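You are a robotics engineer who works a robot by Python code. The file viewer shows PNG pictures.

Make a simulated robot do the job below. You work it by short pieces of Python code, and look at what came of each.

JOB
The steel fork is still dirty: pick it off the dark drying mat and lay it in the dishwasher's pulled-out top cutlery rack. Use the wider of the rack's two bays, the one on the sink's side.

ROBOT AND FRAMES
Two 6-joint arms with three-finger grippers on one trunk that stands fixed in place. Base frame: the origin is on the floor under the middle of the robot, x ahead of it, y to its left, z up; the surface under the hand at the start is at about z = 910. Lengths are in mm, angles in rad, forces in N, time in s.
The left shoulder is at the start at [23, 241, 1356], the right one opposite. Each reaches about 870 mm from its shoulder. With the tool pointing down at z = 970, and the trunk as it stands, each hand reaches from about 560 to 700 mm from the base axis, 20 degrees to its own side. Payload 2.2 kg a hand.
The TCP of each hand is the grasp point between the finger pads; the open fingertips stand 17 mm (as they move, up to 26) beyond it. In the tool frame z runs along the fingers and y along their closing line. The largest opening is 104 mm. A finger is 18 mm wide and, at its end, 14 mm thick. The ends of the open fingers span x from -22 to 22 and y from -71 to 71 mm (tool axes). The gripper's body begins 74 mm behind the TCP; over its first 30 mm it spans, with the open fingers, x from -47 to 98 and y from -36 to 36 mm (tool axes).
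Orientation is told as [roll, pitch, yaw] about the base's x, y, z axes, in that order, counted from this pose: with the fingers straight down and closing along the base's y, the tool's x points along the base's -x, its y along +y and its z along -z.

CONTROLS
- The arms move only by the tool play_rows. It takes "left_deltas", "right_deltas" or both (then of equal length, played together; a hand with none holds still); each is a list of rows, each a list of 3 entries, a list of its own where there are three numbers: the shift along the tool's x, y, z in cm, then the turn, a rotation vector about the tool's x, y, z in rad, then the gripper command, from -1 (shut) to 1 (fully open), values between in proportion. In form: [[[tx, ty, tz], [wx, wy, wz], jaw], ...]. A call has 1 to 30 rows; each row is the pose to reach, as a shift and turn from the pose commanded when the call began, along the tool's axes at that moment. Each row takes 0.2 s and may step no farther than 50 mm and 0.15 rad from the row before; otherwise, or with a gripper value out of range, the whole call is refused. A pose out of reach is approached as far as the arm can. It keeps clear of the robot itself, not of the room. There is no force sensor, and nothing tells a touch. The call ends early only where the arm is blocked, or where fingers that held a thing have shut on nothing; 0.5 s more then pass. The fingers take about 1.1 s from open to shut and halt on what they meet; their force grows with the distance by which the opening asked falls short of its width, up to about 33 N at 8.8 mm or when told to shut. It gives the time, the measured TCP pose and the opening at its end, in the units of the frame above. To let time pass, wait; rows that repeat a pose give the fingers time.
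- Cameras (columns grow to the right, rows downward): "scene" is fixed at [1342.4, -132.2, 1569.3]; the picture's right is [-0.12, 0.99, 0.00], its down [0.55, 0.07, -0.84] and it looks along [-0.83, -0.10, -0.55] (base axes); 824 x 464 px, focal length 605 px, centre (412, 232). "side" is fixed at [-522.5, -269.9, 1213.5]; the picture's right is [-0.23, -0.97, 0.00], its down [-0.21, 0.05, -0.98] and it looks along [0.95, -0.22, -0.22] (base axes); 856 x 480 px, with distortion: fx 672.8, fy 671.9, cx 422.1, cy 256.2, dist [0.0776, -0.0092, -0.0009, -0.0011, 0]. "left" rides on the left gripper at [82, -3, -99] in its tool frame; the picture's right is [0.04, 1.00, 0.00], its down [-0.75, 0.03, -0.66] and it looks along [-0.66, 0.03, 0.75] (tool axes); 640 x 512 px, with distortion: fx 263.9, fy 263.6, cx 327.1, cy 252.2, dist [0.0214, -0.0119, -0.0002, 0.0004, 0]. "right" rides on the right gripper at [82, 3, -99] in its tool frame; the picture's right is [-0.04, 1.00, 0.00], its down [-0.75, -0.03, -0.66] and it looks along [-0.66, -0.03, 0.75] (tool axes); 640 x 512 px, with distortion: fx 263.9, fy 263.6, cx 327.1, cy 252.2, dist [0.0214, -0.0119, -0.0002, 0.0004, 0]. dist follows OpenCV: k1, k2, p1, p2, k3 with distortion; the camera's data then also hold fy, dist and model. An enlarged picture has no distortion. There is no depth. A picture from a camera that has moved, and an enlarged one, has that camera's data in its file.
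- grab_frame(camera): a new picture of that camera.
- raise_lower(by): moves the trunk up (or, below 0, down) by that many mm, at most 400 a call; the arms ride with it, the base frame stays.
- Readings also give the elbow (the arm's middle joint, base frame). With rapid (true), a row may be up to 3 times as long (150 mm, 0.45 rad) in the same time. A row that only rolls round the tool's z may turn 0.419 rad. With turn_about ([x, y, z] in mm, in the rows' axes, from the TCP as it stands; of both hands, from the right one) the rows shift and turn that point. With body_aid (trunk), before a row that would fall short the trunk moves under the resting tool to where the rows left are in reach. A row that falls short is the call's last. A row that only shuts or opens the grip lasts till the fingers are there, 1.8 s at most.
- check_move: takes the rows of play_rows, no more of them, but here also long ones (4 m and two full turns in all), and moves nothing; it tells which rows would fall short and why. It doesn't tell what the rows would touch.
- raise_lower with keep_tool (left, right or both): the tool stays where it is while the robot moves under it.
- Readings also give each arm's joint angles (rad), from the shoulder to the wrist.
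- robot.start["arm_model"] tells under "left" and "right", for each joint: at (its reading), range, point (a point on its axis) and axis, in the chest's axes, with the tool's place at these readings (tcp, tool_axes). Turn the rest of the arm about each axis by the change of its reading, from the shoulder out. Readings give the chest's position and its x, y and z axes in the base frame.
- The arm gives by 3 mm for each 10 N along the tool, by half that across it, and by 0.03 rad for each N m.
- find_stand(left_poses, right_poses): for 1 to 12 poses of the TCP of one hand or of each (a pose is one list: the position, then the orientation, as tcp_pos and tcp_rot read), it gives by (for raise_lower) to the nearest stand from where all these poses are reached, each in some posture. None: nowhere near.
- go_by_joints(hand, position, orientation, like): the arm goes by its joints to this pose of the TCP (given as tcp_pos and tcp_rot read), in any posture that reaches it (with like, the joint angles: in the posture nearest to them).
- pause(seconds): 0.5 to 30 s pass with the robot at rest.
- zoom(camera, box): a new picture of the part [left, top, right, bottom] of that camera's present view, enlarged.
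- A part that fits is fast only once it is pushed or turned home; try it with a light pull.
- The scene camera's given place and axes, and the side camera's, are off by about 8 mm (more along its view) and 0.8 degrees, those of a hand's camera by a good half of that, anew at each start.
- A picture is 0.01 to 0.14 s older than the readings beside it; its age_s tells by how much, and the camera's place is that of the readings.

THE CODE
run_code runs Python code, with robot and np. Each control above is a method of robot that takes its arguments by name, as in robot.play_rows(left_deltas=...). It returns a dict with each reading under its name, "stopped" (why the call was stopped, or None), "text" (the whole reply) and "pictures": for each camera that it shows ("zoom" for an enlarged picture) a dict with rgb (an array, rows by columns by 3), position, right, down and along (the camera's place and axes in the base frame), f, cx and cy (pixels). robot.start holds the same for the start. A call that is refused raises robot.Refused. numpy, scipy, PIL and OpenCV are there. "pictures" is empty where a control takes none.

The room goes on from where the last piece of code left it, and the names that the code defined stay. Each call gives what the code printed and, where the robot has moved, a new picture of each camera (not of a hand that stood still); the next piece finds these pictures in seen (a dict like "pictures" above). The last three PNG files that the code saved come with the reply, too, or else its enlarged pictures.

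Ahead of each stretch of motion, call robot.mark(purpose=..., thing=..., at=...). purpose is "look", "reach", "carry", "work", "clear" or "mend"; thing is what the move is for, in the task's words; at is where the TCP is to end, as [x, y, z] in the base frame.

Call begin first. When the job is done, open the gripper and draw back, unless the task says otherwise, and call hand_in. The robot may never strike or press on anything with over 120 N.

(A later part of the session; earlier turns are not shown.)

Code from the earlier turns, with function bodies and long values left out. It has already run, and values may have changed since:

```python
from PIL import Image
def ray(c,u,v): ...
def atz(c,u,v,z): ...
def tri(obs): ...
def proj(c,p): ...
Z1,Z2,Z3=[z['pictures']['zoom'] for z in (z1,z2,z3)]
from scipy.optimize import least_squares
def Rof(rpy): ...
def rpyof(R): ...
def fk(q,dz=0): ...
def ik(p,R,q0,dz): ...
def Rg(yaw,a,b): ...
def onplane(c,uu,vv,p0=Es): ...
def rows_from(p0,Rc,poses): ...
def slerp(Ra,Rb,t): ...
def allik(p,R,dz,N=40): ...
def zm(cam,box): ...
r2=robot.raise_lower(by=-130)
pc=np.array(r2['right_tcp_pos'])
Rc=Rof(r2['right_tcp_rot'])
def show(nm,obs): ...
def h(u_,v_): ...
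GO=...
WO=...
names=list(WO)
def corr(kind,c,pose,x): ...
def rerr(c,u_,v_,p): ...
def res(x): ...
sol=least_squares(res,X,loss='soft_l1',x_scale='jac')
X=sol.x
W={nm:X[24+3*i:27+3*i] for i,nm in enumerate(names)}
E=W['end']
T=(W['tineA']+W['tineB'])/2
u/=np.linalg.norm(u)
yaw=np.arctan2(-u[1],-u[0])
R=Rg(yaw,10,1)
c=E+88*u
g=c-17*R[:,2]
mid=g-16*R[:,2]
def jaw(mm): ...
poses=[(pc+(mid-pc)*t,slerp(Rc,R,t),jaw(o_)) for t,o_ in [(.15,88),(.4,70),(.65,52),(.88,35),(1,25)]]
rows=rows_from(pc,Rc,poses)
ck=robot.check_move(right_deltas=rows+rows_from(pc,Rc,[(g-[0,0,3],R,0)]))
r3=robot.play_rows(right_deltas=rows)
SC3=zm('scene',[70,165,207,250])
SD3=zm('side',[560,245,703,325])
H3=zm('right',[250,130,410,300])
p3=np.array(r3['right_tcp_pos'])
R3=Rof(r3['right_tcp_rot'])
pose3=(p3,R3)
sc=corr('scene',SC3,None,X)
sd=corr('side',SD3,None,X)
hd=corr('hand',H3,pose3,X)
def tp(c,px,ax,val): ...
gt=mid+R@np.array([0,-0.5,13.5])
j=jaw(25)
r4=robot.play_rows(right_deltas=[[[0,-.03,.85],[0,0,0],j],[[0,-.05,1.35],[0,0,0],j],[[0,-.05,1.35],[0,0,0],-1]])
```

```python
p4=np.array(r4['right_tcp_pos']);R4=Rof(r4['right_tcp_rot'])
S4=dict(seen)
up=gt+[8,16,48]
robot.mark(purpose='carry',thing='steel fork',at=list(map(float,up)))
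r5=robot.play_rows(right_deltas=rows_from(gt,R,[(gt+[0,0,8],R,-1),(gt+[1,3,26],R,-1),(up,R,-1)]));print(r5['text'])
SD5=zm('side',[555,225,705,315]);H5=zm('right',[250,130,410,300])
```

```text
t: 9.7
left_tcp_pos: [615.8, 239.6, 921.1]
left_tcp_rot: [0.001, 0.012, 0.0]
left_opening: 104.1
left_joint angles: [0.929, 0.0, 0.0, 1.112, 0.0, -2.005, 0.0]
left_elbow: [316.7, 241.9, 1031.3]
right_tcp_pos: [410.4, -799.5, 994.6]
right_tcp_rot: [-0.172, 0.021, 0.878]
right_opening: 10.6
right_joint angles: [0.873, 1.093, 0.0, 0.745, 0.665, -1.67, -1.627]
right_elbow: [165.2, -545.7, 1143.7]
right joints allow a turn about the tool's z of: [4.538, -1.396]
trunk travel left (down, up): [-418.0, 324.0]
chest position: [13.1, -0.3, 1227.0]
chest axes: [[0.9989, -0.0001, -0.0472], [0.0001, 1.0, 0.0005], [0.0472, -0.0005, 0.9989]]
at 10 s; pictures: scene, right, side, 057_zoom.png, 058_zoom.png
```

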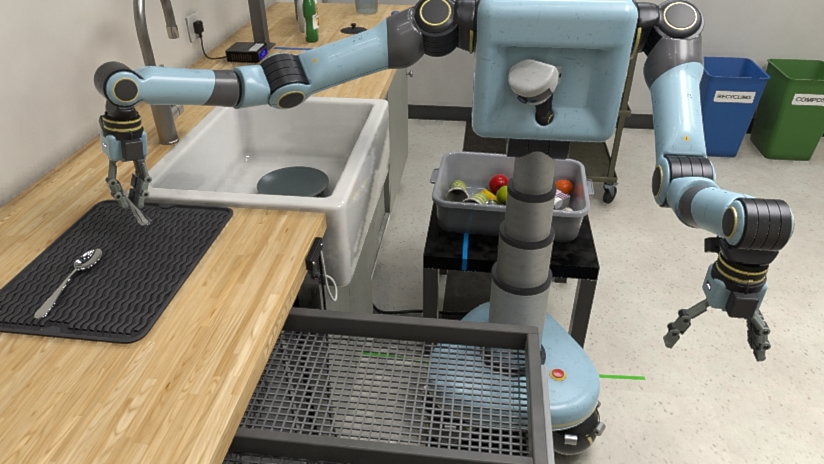

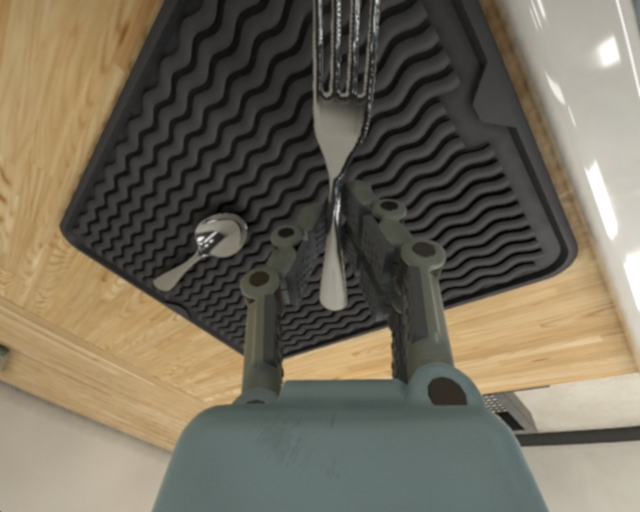

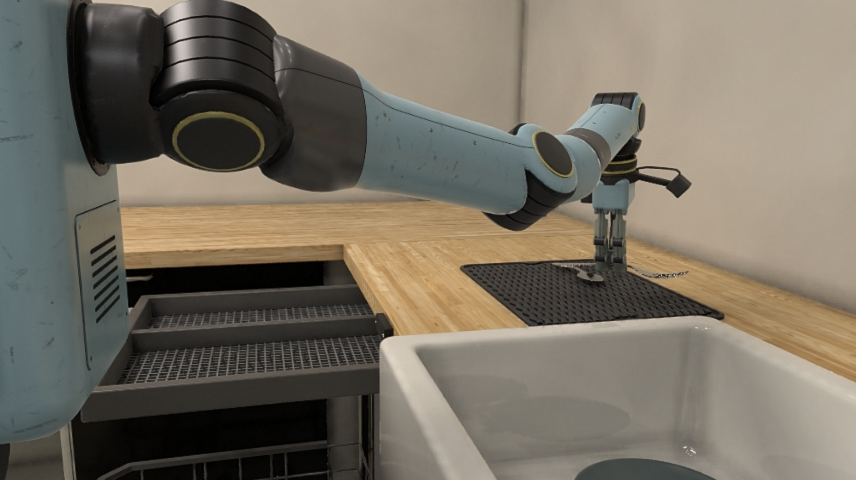

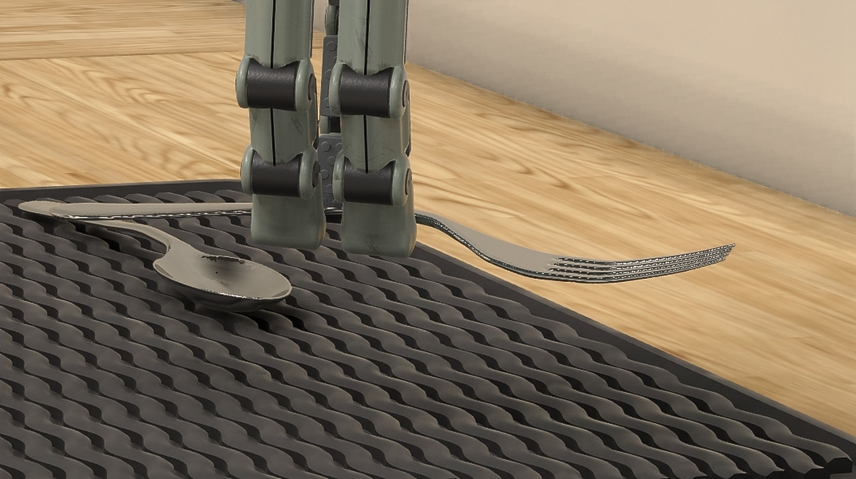

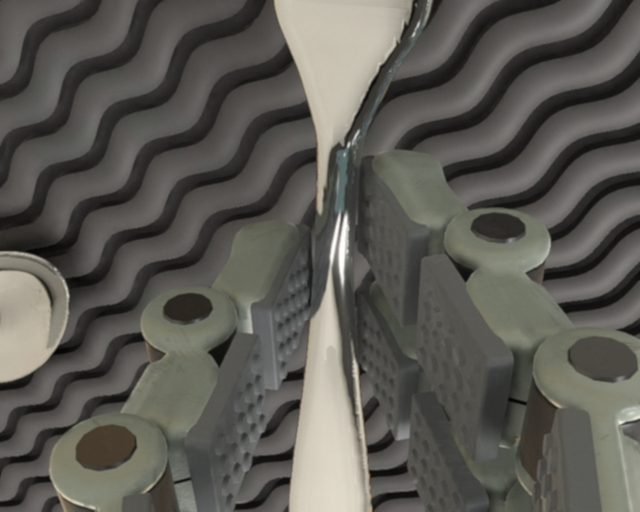

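```python
from scipy.interpolate import CubicSpline
wp=np.array([up,[490,-700,994],[570,-580,990],[622,-460,985],[643,-350,972],[644,-270,935],[640,-226,882],[638,-215,835]],float)
sl=np.r_[0,np.cumsum(np.linalg.norm(np.diff(wp,axis=0),axis=1))];cs=CubicSpline(sl,wp,bc_type='natural')
v=np.array([.3,.6,.85]+[1]*14+[.85,.65,.45,.25]);tt=np.cumsum(v)/v.sum()
yawP=np.pi/2-0.02
poses=[(cs(t*sl[-1]),Rg(yaw+(yawP-yaw)*min(1,t/.85),10,1),-1) for t in tt]
q=r5['right_joint angles']
for p,RR,_ in poses:
    q,e=ik(p,RR,q,0);print(p,q,round(e,1),fk(q)[2][3])
rows=rows_from(up,R,poses)
ck=robot.check_move(right_deltas=rows);print(ck['text'])
assert 'every row' in ck['text']
pcmd,Rcmd=poses[-1][:2]
robot.mark(purpose='carry',thing='steel fork',at=list(map(float,pcmd)))
r6=robot.play_rows(right_deltas=rows);print(r6['text'])
SC6=zm('scene',[310,310,560,450]);SD6=zm('side',[110,290,390,410]);H6=zm('right',[100,100,600,400])
```

```text
[ 418.75 -789.4   993.89] [ 0.867  1.08   0.     0.768  0.666 -1.677 -1.612] 0.0 [ 171.385 -543.838 1137.687]
[ 433.977 -770.778  994.077] [ 0.85   1.056  0.     0.829  0.67  -1.701 -1.583] 0.0 [ 175.227 -539.782 1130.292]
[ 455.405 -744.279  994.241] [ 0.847  1.012  0.     0.897  0.655 -1.734 -1.554] 0.0 [ 184.066 -532.167 1120.871]
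[ 480.216 -712.778  994.155] [ 0.859  0.952  0.     0.955  0.619 -1.768 -1.533] 0.0 [ 197.902 -520.61  1110.839]
[ 504.37  -680.743  993.619] [ 0.879  0.884  0.     0.998  0.573 -1.799 -1.523] 0.0 [ 213.844 -506.505 1101.826]
[ 527.59  -648.018  992.649] [ 0.902  0.812  0.     1.029  0.521 -1.825 -1.519] 0.0 [ 230.615 -490.171 1093.872]
[ 549.571 -614.475  991.392] [ 0.925  0.738  0.     1.051  0.468 -1.846 -1.519] 0.0 [ 247.266 -471.95  1086.987]
[ 570.007 -579.987  989.999] [ 0.945  0.662  0.     1.068  0.414 -1.864 -1.522] 0.0 [ 263.119 -452.164 1081.067]
[ 588.588 -544.447  988.582] [ 0.963  0.587  0.     1.082  0.362 -1.878 -1.526] 0.0 [ 277.688 -431.082 1075.915]
[ 604.973 -507.83   987.098] [ 0.977  0.511  0.     1.094  0.311 -1.891 -1.53 ] 0.0 [ 290.587 -408.936 1071.223]
[ 618.815 -470.128  985.466] [ 0.986  0.435  0.     1.108  0.262 -1.902 -1.534] 0.0 [ 301.519 -385.885 1066.633]
[ 629.791 -431.386  983.484] [ 0.99   0.36   0.     1.125  0.214 -1.913 -1.537] 0.0 [ 310.24  -362.    1061.758]
[ 637.774 -392.082  979.864] [ 0.987  0.284  0.     1.143  0.166 -1.921 -1.54 ] 0.0 [ 316.347 -337.429 1056.046]
[ 642.747 -352.935  972.735] [ 0.974  0.209  0.     1.162  0.12  -1.922 -1.545] 0.0 [ 319.277 -312.49  1048.804]
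[ 644.785 -314.788  960.331] [ 0.951  0.136  0.     1.179  0.073 -1.912 -1.552] 0.0 [ 318.499 -287.681 1039.513]
[ 644.426 -279.122  941.446] [ 0.918  0.067  0.     1.187  0.028 -1.885 -1.563] 0.0 [ 313.947 -264.058 1028.486]
[ 642.409 -247.911  915.175] [ 0.876  0.005  0.     1.181 -0.018 -1.837 -1.559] 0.0 [ 306.13  -242.76  1016.509]
[ 640.318 -228.387  887.237] [ 0.84  -0.034  0.     1.158 -0.05  -1.777 -1.541] 0.0 [ 298.155 -229.288 1006.774]
[ 639.057 -219.947  862.875] [ 0.814 -0.051  0.     1.125 -0.063 -1.72  -1.532] 0.0 [ 292.302 -223.785 1000.208]
[ 638.361 -216.538  845.046] [ 0.799 -0.056  0.     1.095 -0.068 -1.675 -1.527] 0.0 [ 288.75  -221.783  996.335]
[ 638. -215.  835.] [ 0.791 -0.059  0.     1.077 -0.07  -1.649 -1.525] 0.0 [ 287.013 -220.954  994.478]
every row is in reach
t: 13.7
left_tcp_pos: [615.6, 240.2, 921.0]
left_tcp_rot: [0.001, 0.012, 0.0]
left_opening: 104.1
left_joint angles: [0.927, 0.0, 0.0, 1.115, 0.0, -2.009, 0.0]
left_elbow: [316.7, 241.9, 1031.3]
right_tcp_pos: [637.0, -227.5, 884.4]
right_tcp_rot: [-0.172, 0.017, 1.55]
right_opening: 0.0
right_joint angles: [0.831, -0.037, 0.0, 1.168, -0.052, -1.778, -1.545]
right_elbow: [296.3, -228.4, 1002.7]
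right joints allow a turn about the tool's z of: [4.538, -1.396]
trunk travel left (down, up): [-419.0, 323.0]
chest position: [12.1, -0.2, 1227.1]
chest axes: [[0.9989, -0.0001, -0.0474], [0.0001, 1.0, -0.0001], [0.0474, 0.0001, 0.9989]]
stopped in row 19 (right hand): the held thing left the tool; the commanded pose is now the measured one
at 14 s; pictures: scene, right, side, 062_zoom.png, 063_zoom.png, 064_zoom.png
```

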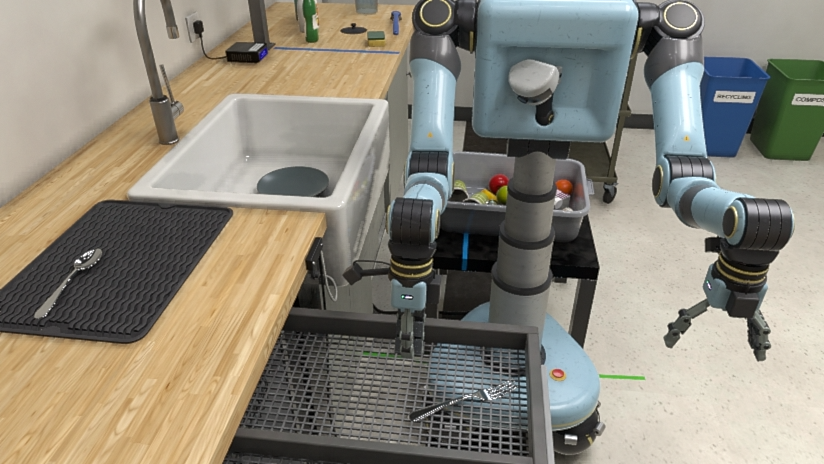

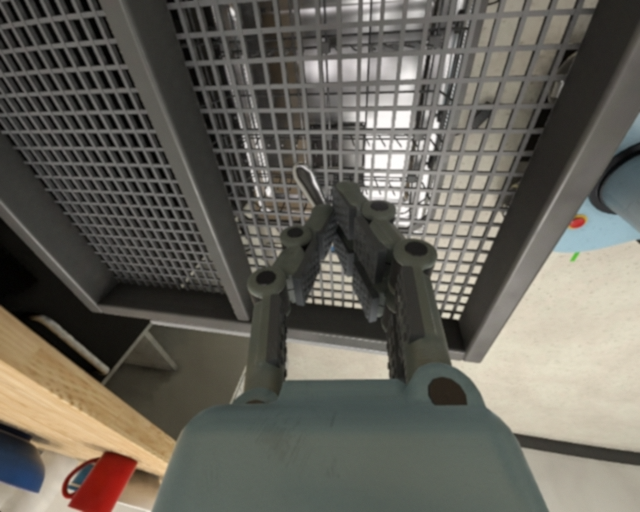

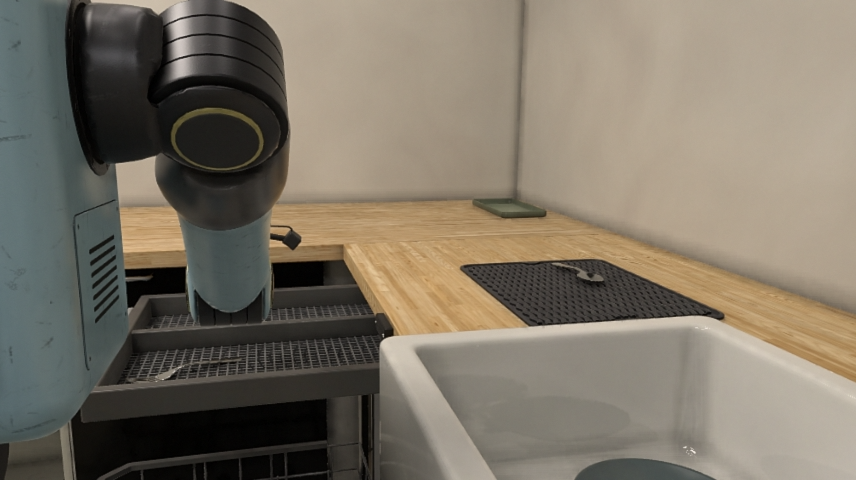

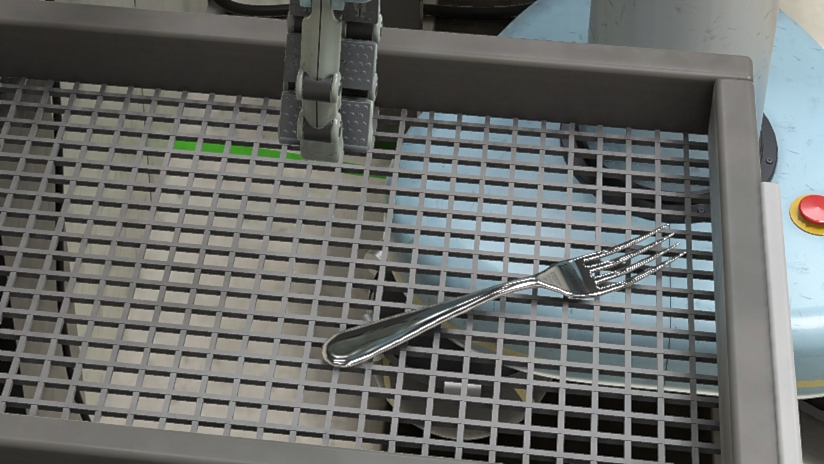

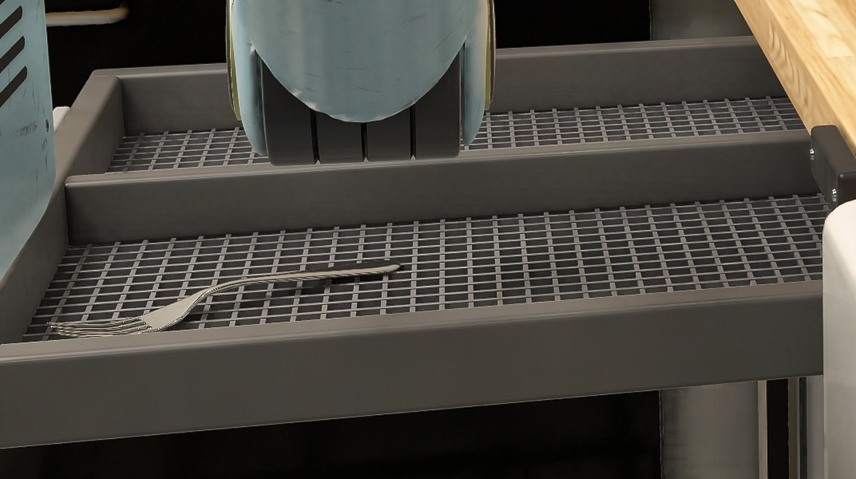

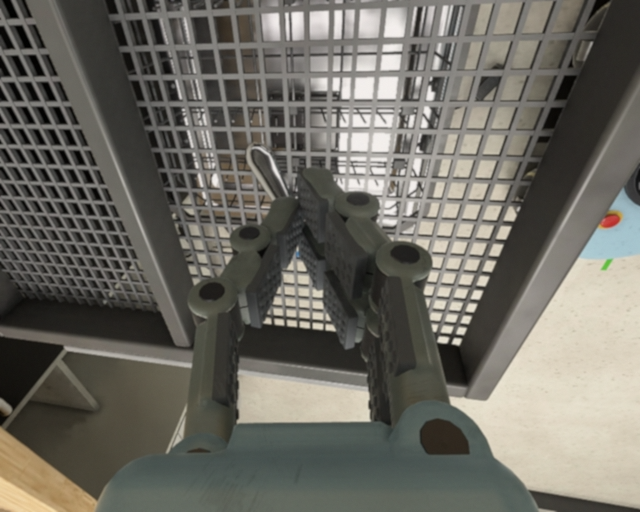

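```python
p6=np.array(r6['right_tcp_pos']);R6=Rof(r6['right_tcp_rot']);pose6=(p6,R6)
SC7=zm('scene',[395,360,532,437]);SD7=zm('side',[112,330,255,410]);H7=zm('right',[260,130,400,242])
Image.fromarray(SC7['rgb']).resize((1648,928),Image.LANCZOS).save('a.png');Image.fromarray(SD7['rgb']).resize((1712,960),Image.LANCZOS).save('b.png');Image.fromarray(H7['rgb']).save('c.png')
```

```text
at 14 s; pictures: a.png, b.png, c.png
```

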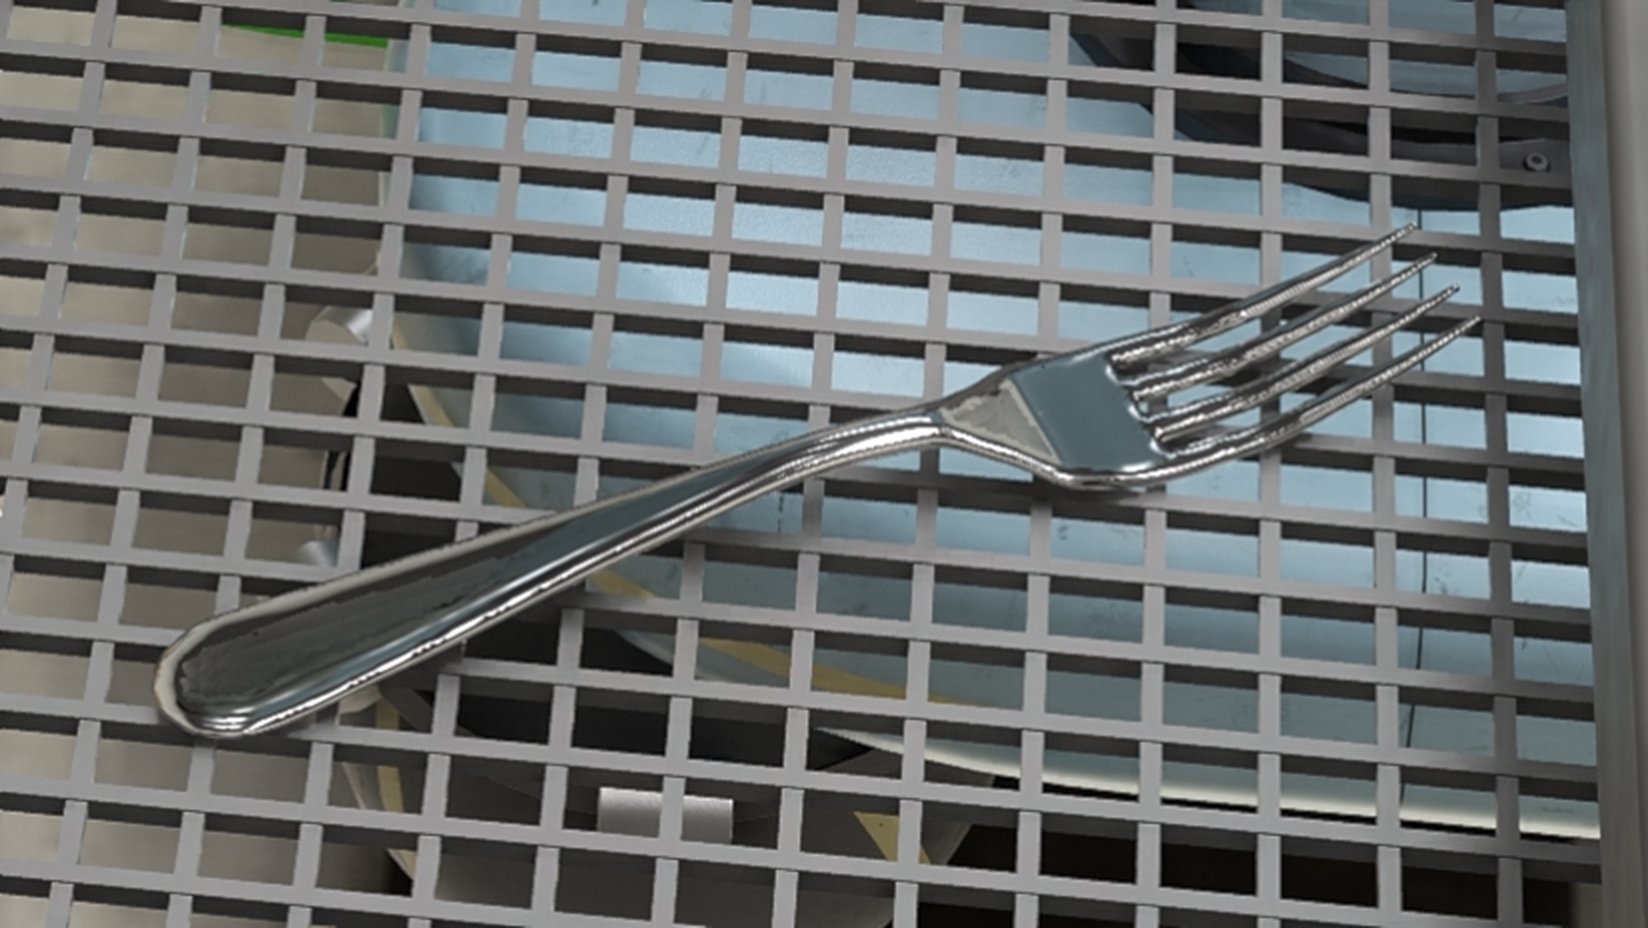

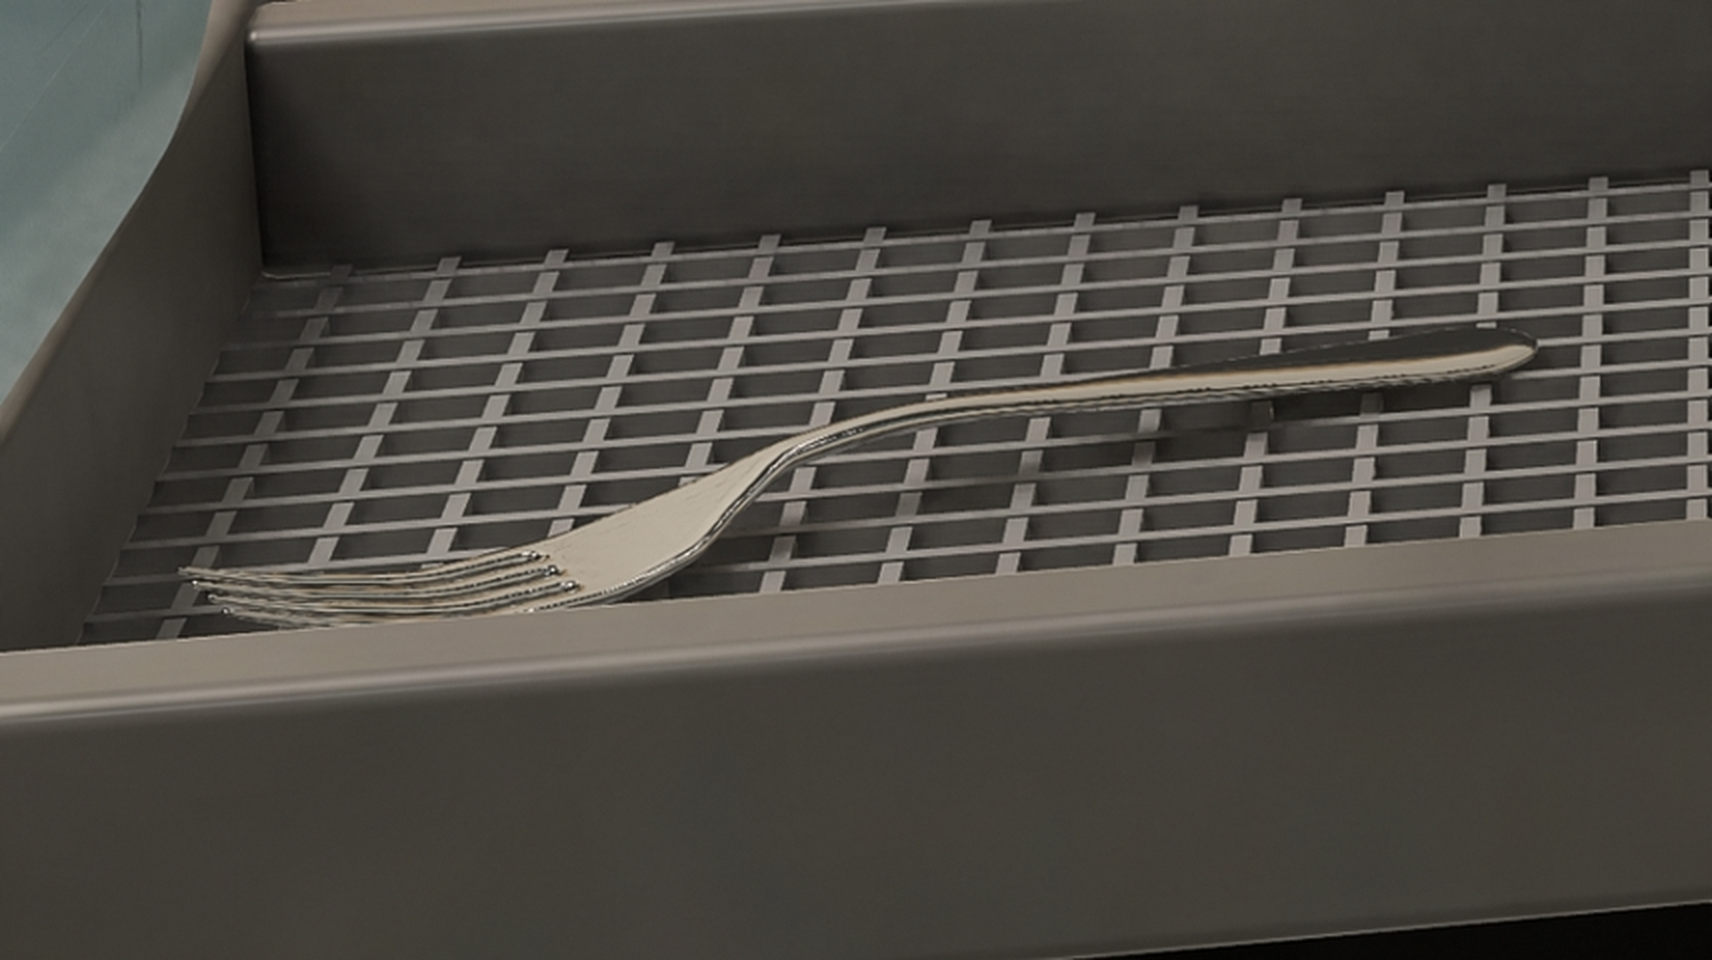

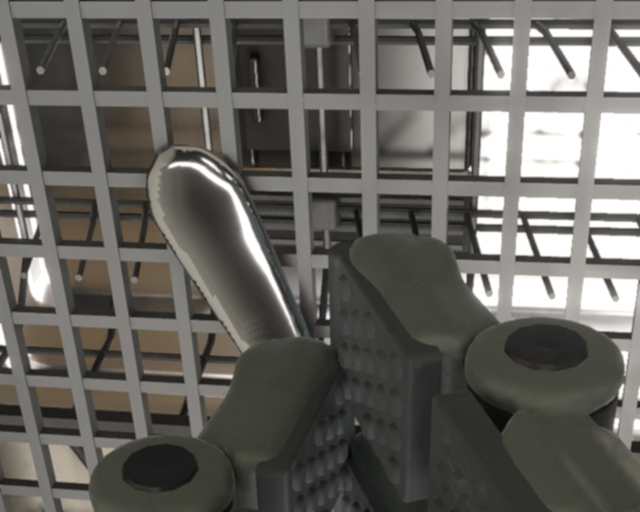

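```python
WO['end2']=[('scene',SC7,None,*h(168,716)),('side',SD7,None,*h(1535,343)),('hand',H7,pose6,174,147)]
WO['t1']=[('scene',SC7,None,*h(1479,319)),('side',SD7,None,*h(180,570))]
WO['t4']=[('scene',SC7,None,*h(1416,227)),('side',SD7,None,*h(222,611))]
WO['slot2']=[('scene',SC7,None,*h(1140,405)),('side',SD7,None,*h(556,570))]
for k in ('spoon_end','rib'): WO.pop(k,None)
names=['end','slot','tineA','tineB','end2','t1','t4','slot2','ccorner','rack1','rack2','div']
def res(x):
    r=[x[0:3]/8,x[3:6]/.01,x[6:9]/8,x[9:12]/.01,x[12:15]/3.5,x[15:18]/.006]
    xs,xp,y2,z2,y3,z3=x[18:24]
    for k,c,po,u_,v_,sx,f,j in GO:
        pt=np.array([sx*(xs if f<0 else xp),f*(y2 if j==2 else y3),z2 if j==2 else z3])
        r.append(rerr(corr(k,c,po,x),u_,v_,po[0]+po[1]@pt)/.7)
    for i,nm in enumerate(names):
        for k,c,po,u_,v_ in WO[nm]:
            r.append(rerr(corr(k,c,po,x),u_,v_,x[24+3*i:27+3*i])/(.8 if i<8 else 2.5))
    return np.concatenate(r)
x0=np.r_[X[:24],np.concatenate([tri([(c,a,b) for k,c,po,a,b in WO[nm]])[0] for nm in names])]
sol=least_squares(res,x0,loss='soft_l1',x_scale='jac');X=sol.x
W={nm:X[24+3*i:27+3*i] for i,nm in enumerate(names)}
print(sol.cost,X[:18].reshape(3,6));print(W)
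E2=W['end2'];T2=(W['t1']+W['t4'])/2;u2=T2-E2;print(np.linalg.norm(u2));u2[2]=0;u2/=np.linalg.norm(u2);yaw2=np.arctan2(u2[1],u2[0]);print(yaw2)
for a in (0,3,5,7,10):
    R2=Rg(yaw2,a,0);c2=E2+76*u2;c2[2]=E2[2]+9.5;g2=c2-20*R2[:,2]
    print(a,g2,ik(g2,R2,r6['right_joint angles'],0),robot.check_move(right_deltas=rows_from(p6,R6,[(g2,R2,0)]))['text'])
```

```text
14.648711410046557 [[ 1.539  3.976 -3.155 -0.004 -0.001  0.006]
 [ 0.053 -1.695  0.819 -0.005  0.002  0.   ]
 [ 0.157 -4.893 -0.401  0.     0.007 -0.007]]
{'end': array([ 461.097, -749.702,  913.509]), 'slot': array([ 366.817, -863.751,  914.007]), 'tineA': array([ 343.738, -906.667,  923.588]), 'tineB': array([ 329.064, -894.632,  923.549]), 'end2': array([ 689.42 , -221.932,  761.742]), 't1': array([607.953, -42.65 , 774.832]), 't4': array([591.404, -51.095, 774.798]), 'slot2': array([621.109, -89.549, 765.199]), 'ccorner': array([ 979.667, -443.795,  909.346]), 'rack1': array([486.211,  -7.472, 805.253]), 'rack2': array([506.861, -25.743, 805.51 ]), 'div': array([768.415, -27.958, 799.964])}
197.15504928430906
2.0445008257460717
0 [ 654.75  -154.3    791.242] (array([ 1.184, -0.131,  0.   ,  0.184, -0.056, -1.316, -1.912]), np.float64(2.6623826314810826)) right hand would fall short: row 1 (row 1: the arm is stretched; short by 5.0 mm and 0.017 rad; the last pose is in reach with the trunk moved by -150.0 mm; with body_aid the robot looks for a place from which the rows are in reach)
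3 [ 653.818 -154.778  791.215] (array([ 1.039, -0.128,  0.   ,  0.474, -0.051, -1.421, -1.933]), np.float64(3.305251110142396e-13)) every row is in reach
5 [ 653.199 -155.096  791.166] (array([ 0.976, -0.125,  0.   ,  0.594, -0.043, -1.447, -1.944]), np.float64(5.696049136526655e-13)) every row is in reach
7 [ 652.581 -155.412  791.093] (array([ 0.927, -0.122,  0.   ,  0.686, -0.032, -1.457, -1.953]), np.float64(4.2234269820176967e-13)) every row is in reach
10 [ 651.659 -155.885  790.938] (array([ 0.866, -0.117,  0.   ,  0.795, -0.013, -1.457, -1.965]), np.float64(3.7632430695693526e-13)) every row is in reach
at 14 s; pictures: scene, side
```

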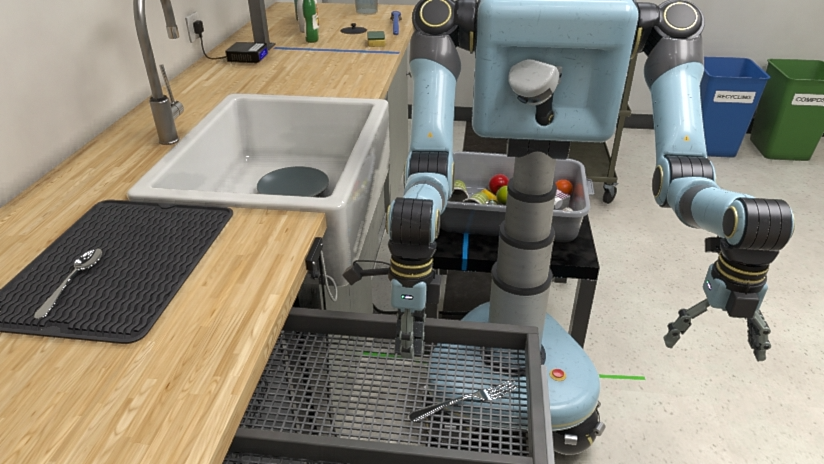

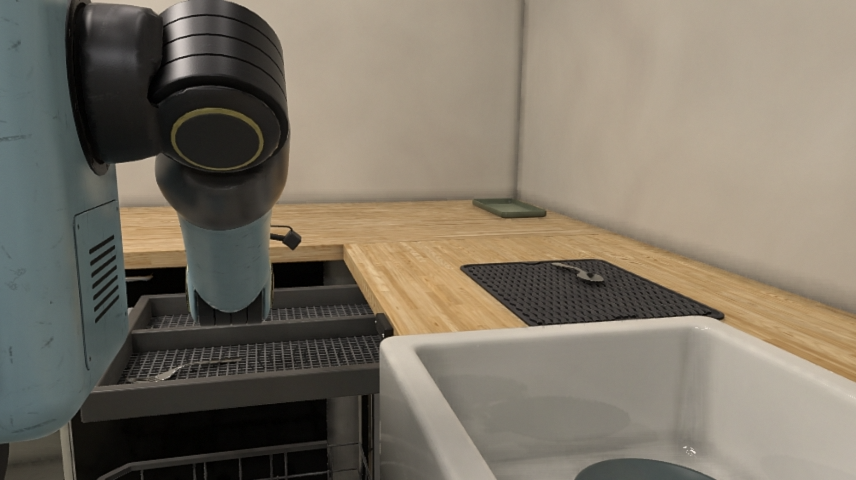

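```python
R2=Rg(yaw2,4,0);c2=E2+78*u2;c2[2]=772.5;g2=c2-19*R2[:,2];mid2=g2-16*R2[:,2]
poses=[]
for th,tz,o_ in [(.12,.05,8),(.35,.2,18),(.62,.42,27),(.85,.68,27),(.97,.89,27),(1,1,27)]:
    p=p6+(mid2-p6)*np.array([th,th,tz]);poses.append((p,slerp(R6,R2,th),jaw(o_)))
rows=rows_from(p6,R6,poses)
ck=robot.check_move(right_deltas=rows);print(ck['text']);assert 'every row' in ck['text']
robot.mark(purpose='mend',thing='steel fork',at=list(map(float,mid2)))
r7=robot.play_rows(right_deltas=rows);print(mid2,r7['text'])
p7=np.array(r7['right_tcp_pos']);R7=Rof(r7['right_tcp_rot']);pose7=(p7,R7)
SC8=zm('scene',[395,355,532,432]);SD8=zm('side',[112,320,255,400]);H8=zm('right',[230,60,440,330])
Image.fromarray(SC8['rgb']).resize((1648,928),Image.LANCZOS).save('a.png');Image.fromarray(SD8['rgb']).resize((1712,960),Image.LANCZOS).save('b.png');Image.fromarray(H8['rgb']).resize((1280,1024),Image.LANCZOS).save('c.png')
```

```text
every row is in reach
[ 651.665 -153.634  807.415] t: 15.5
left_tcp_pos: [615.6, 240.2, 921.0]
left_tcp_rot: [0.001, 0.012, 0.0]
left_opening: 104.1
left_joint angles: [0.927, 0.0, 0.0, 1.115, 0.0, -2.007, 0.0]
left_elbow: [316.7, 241.9, 1031.3]
right_tcp_pos: [653.6, -155.2, 806.2]
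right_tcp_rot: [-0.068, 0.003, 2.046]
right_opening: 27.3
right_joint angles: [0.986, -0.133, 0.0, 0.625, -0.058, -1.504, -1.939]
right_elbow: [325.8, -195.9, 1051.3]
right joints allow a turn about the tool's z of: [4.887, -1.047]
trunk travel left (down, up): [-419.0, 323.0]
chest position: [12.1, -0.2, 1227.1]
chest axes: [[0.9989, 0.0, -0.0474], [0.0, 1.0, -0.0001], [0.0474, 0.0001, 0.9989]]
at 15 s; pictures: scene, right, side, a.png, b.png, c.png
```

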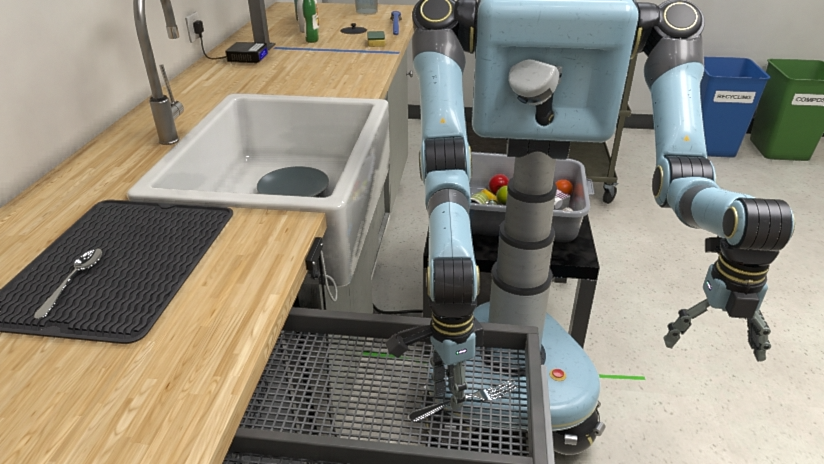

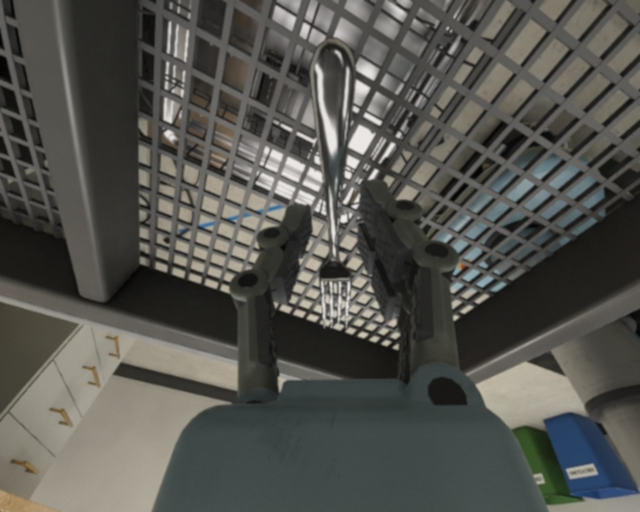

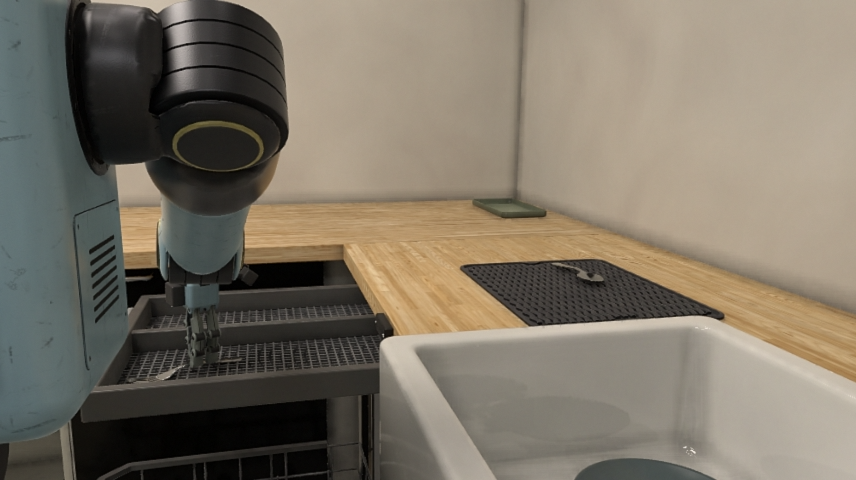

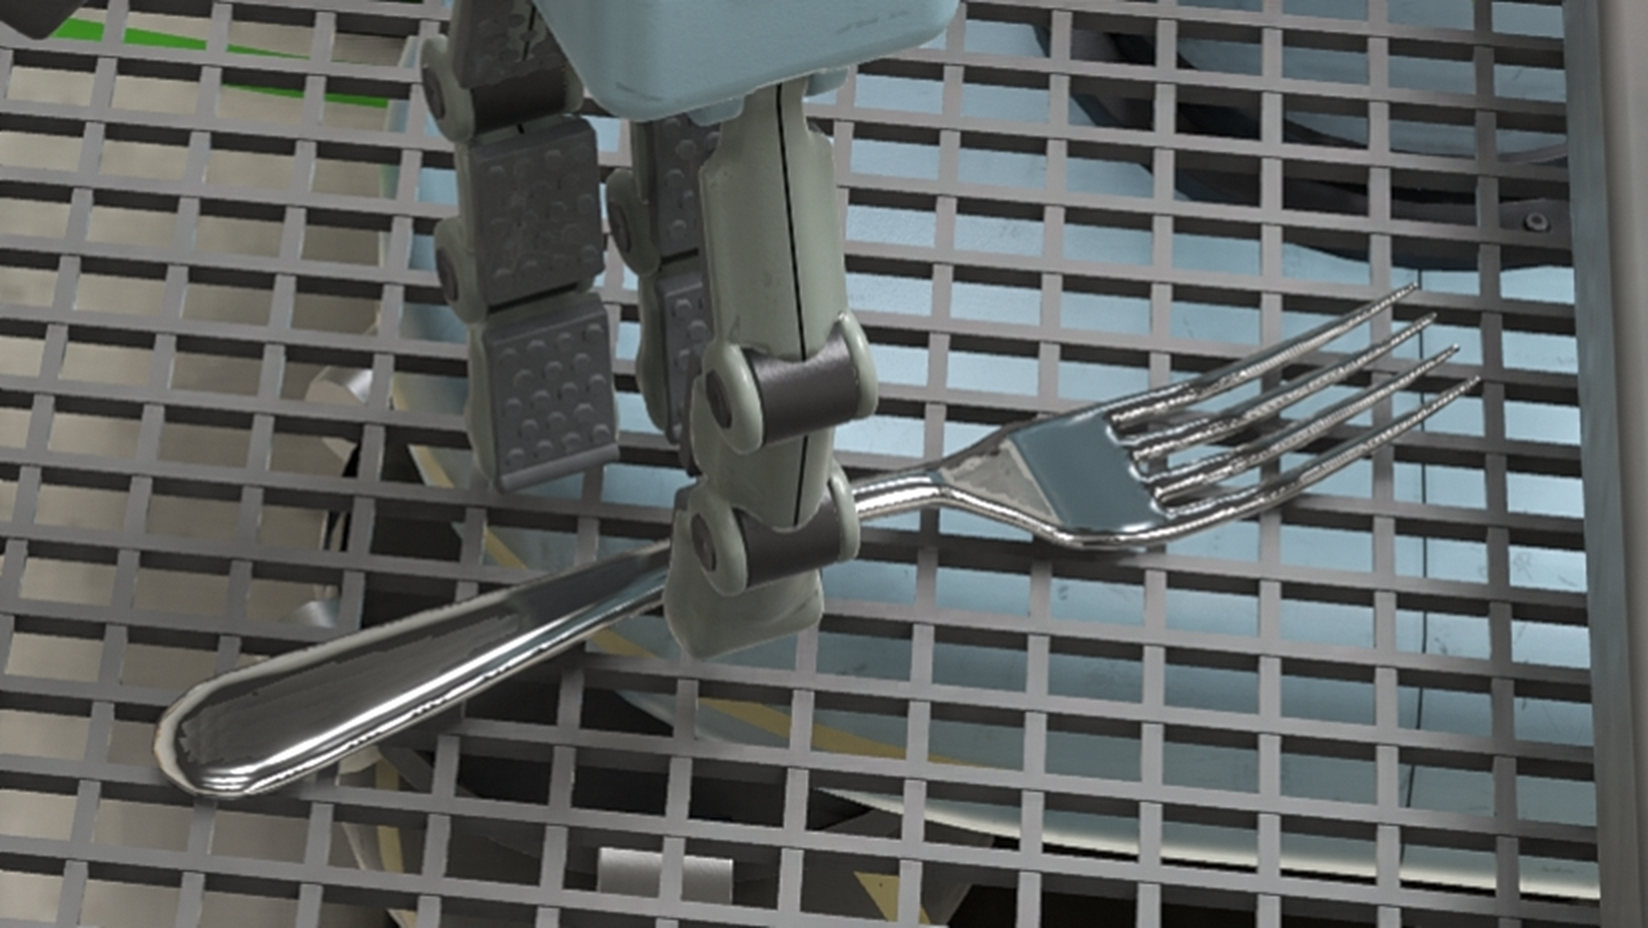

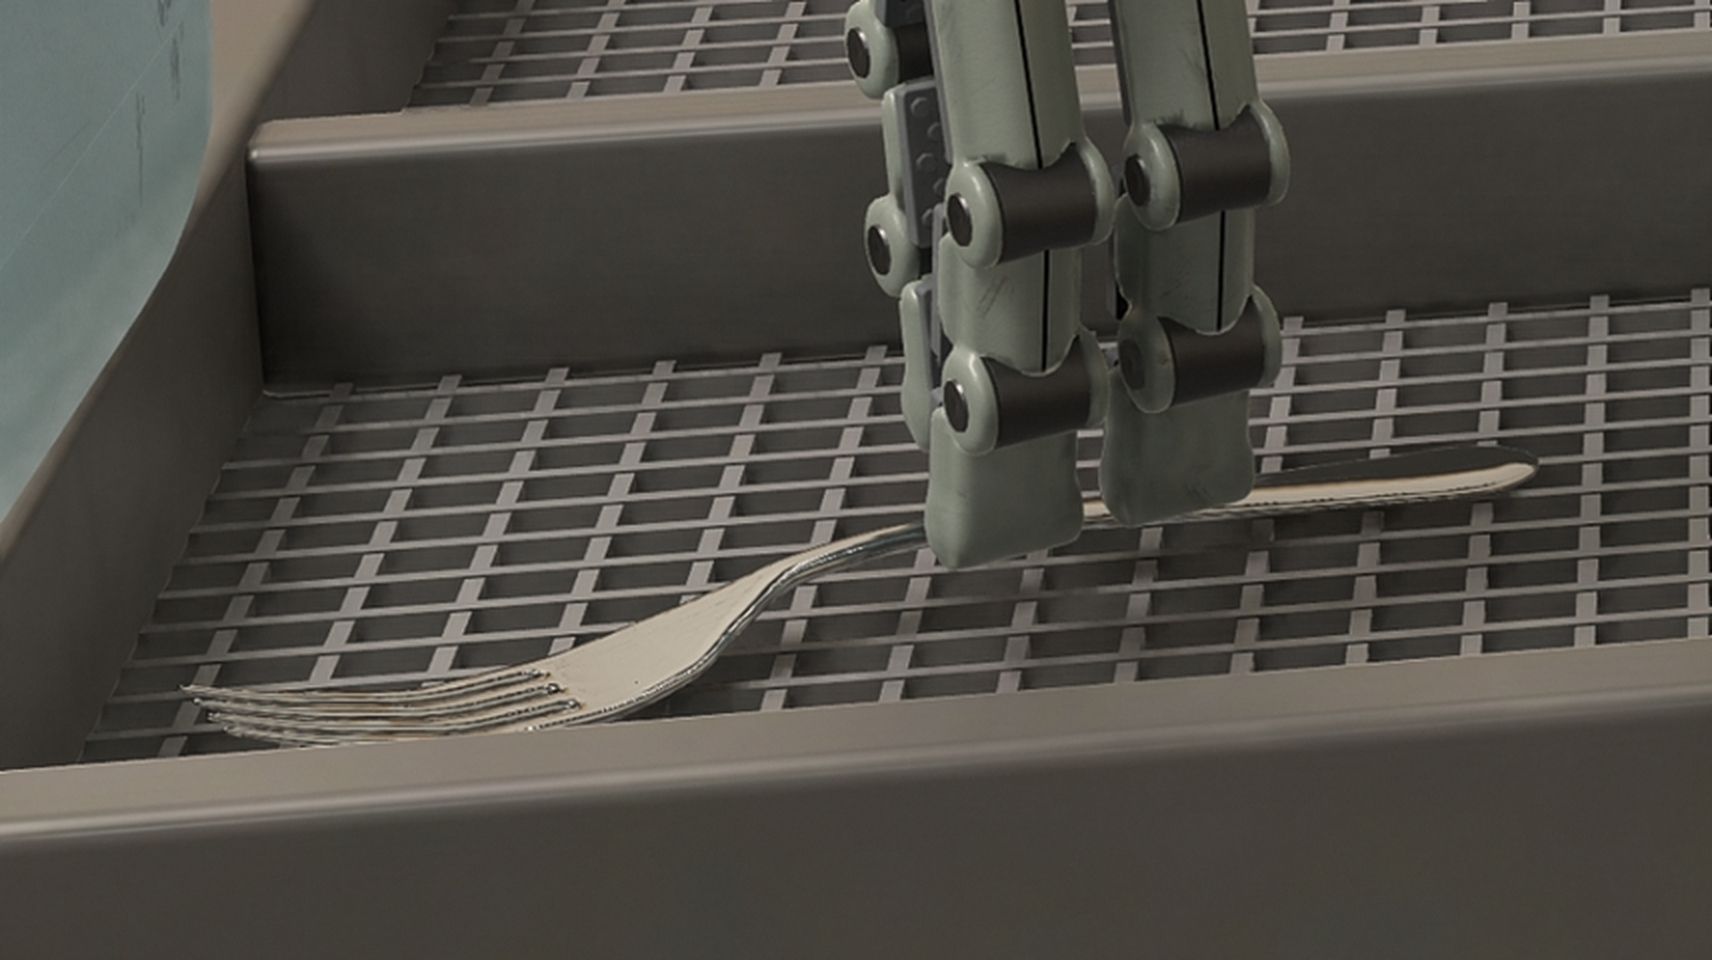

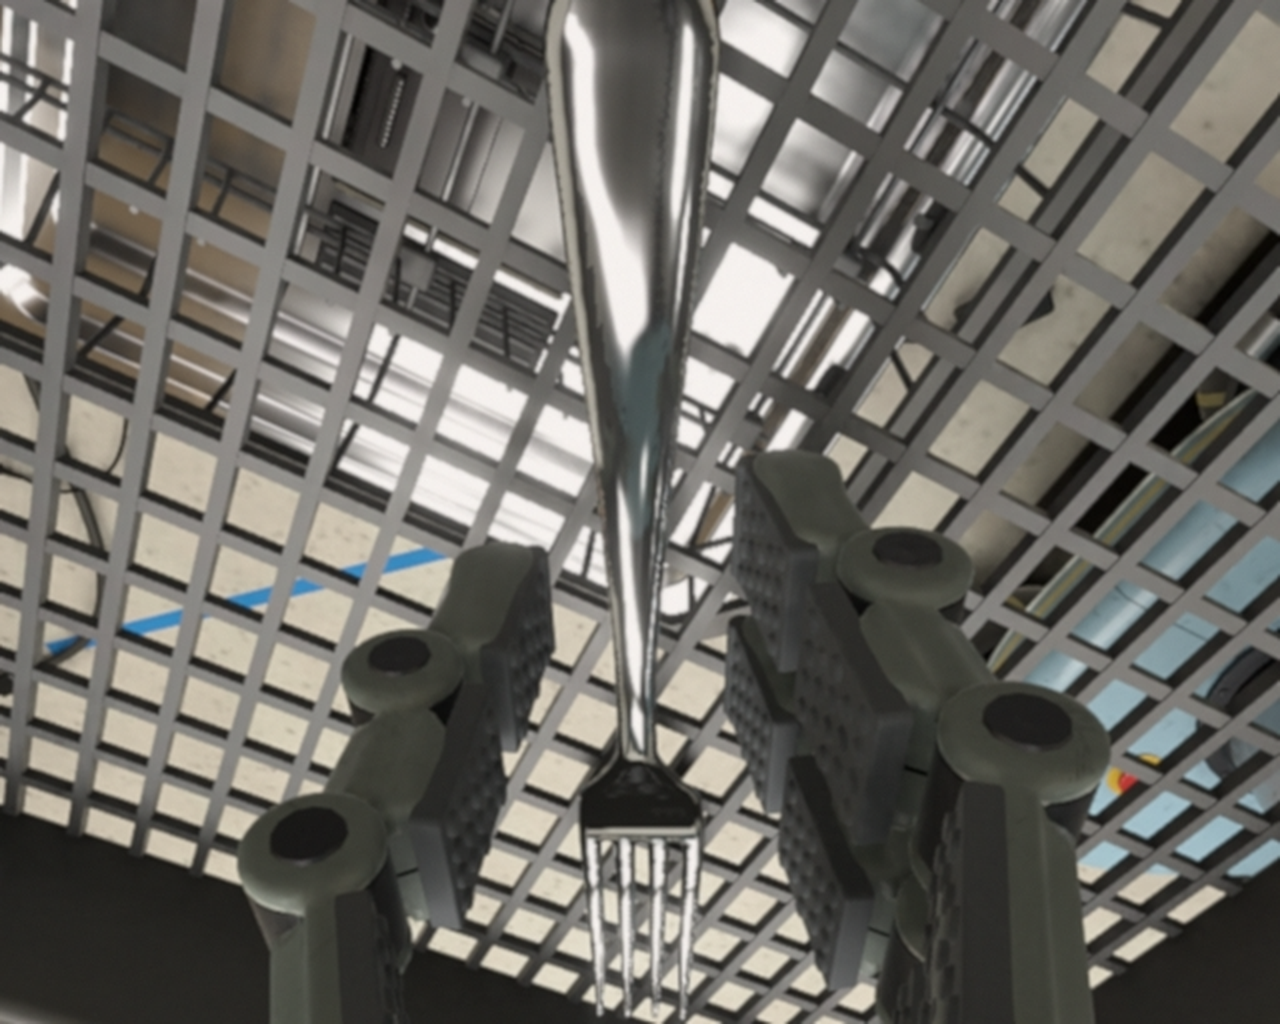

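```python
p3,R3=p7,R7
sc=corr('scene',SC8,None,X);sd=corr('side',SD8,None,X);hd=corr('hand',H8,pose7,X);hf=corr('hand',seen['right'],pose7,X)
print('side pair',tp(sd,h(1015,556),1,24),tp(sd,h(1185,514),1,24))
for nm,ob in [('pairtip',[(sc,*h(500,487)),(hd,*h(738,458))]),('end',[(sc,*h(168,776)),(sd,*h(1535,463)),(hf,333,38)]),('t1',[(sc,*h(1479,379)),(sd,*h(181,688)),(hd,*h(601,1017))])]:
    p,e=tri(ob);print(nm,p,e,R3.T@(p-p3))
print('handle',tp(sd,h(1095,512),1,-1),tp(sd,h(915,535),1,-1),tp(sd,h(1270,487),1,-1),tp(sd,h(1500,470),1,-1))
```

```text
side pair (array([-15.39 ,  24.   ,  27.174]), array([ 626.948, -151.702,  777.412])) (array([10.176, 24.   , 27.27 ]), array([ 638.652, -174.433,  777.393]))
pairtip [ 650.456 -178.751  780.914] [0.1, 0.1] [19.427 15.261 24.364]
end [ 689.331 -221.621  761.78 ] [1.5, 0.5, 1.2] [75.275  1.653 44.637]
t1 [607.926 -42.569 775.078] [0.2, 0.3, 0.4] [-121.141   -8.802   31.43 ]
handle (array([ 6.998, -1.   , 35.569]), array([ 659.887, -159.955,  770.802])) (array([-20.119,  -1.   ,  32.154]), array([ 647.269, -135.939,  774.128])) (array([34.191, -1.   , 38.565]), array([ 672.513, -184.049,  767.895])) (array([71.132, -1.   , 45.264]), array([ 689.828, -216.707,  761.323]))
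at 15 s; pictures: none, as the robot has not moved
```

```python
gt2=mid2+R2@np.array([0,-0.7,14.5])
robot.mark(purpose='mend',thing='steel fork',at=list(map(float,gt2)))
j=jaw(27);jg=jaw(6)
r8=robot.play_rows(right_deltas=[[[0,-.04,.9],[0,0,0],j],[[0,-.07,1.45],[0,0,0],j],[[0,-.07,1.45],[0,0,0],jg]]);print(r8['text'])
SC9=zm('scene',[395,355,532,432]);SD9=zm('side',[112,320,255,400]);H9=zm('right',[250,130,410,300])
```

```text
t: 17.3
left_tcp_pos: [615.6, 240.2, 921.1]
left_tcp_rot: [0.001, 0.012, 0.0]
left_opening: 104.1
left_joint angles: [0.927, 0.0, 0.0, 1.115, 0.0, -2.007, 0.0]
left_elbow: [316.7, 241.9, 1031.3]
right_tcp_pos: [653.1, -151.5, 793.3]
right_tcp_rot: [-0.069, 0.004, 2.044]
right_opening: 11.6
right_joint angles: [1.007, -0.131, 0.0, 0.543, -0.054, -1.442, -1.934]
right_elbow: [328.2, -194.5, 1056.5]
right joints allow a turn about the tool's z of: [4.887, -1.047]
trunk travel left (down, up): [-419.0, 323.0]
chest position: [12.1, -0.3, 1227.1]
chest axes: [[0.9989, 0.0, -0.0474], [0.0, 1.0, 0.0], [0.0474, 0.0, 0.9989]]
at 17 s; pictures: scene, right, side, 082_zoom.png, 083_zoom.png, 084_zoom.png
```

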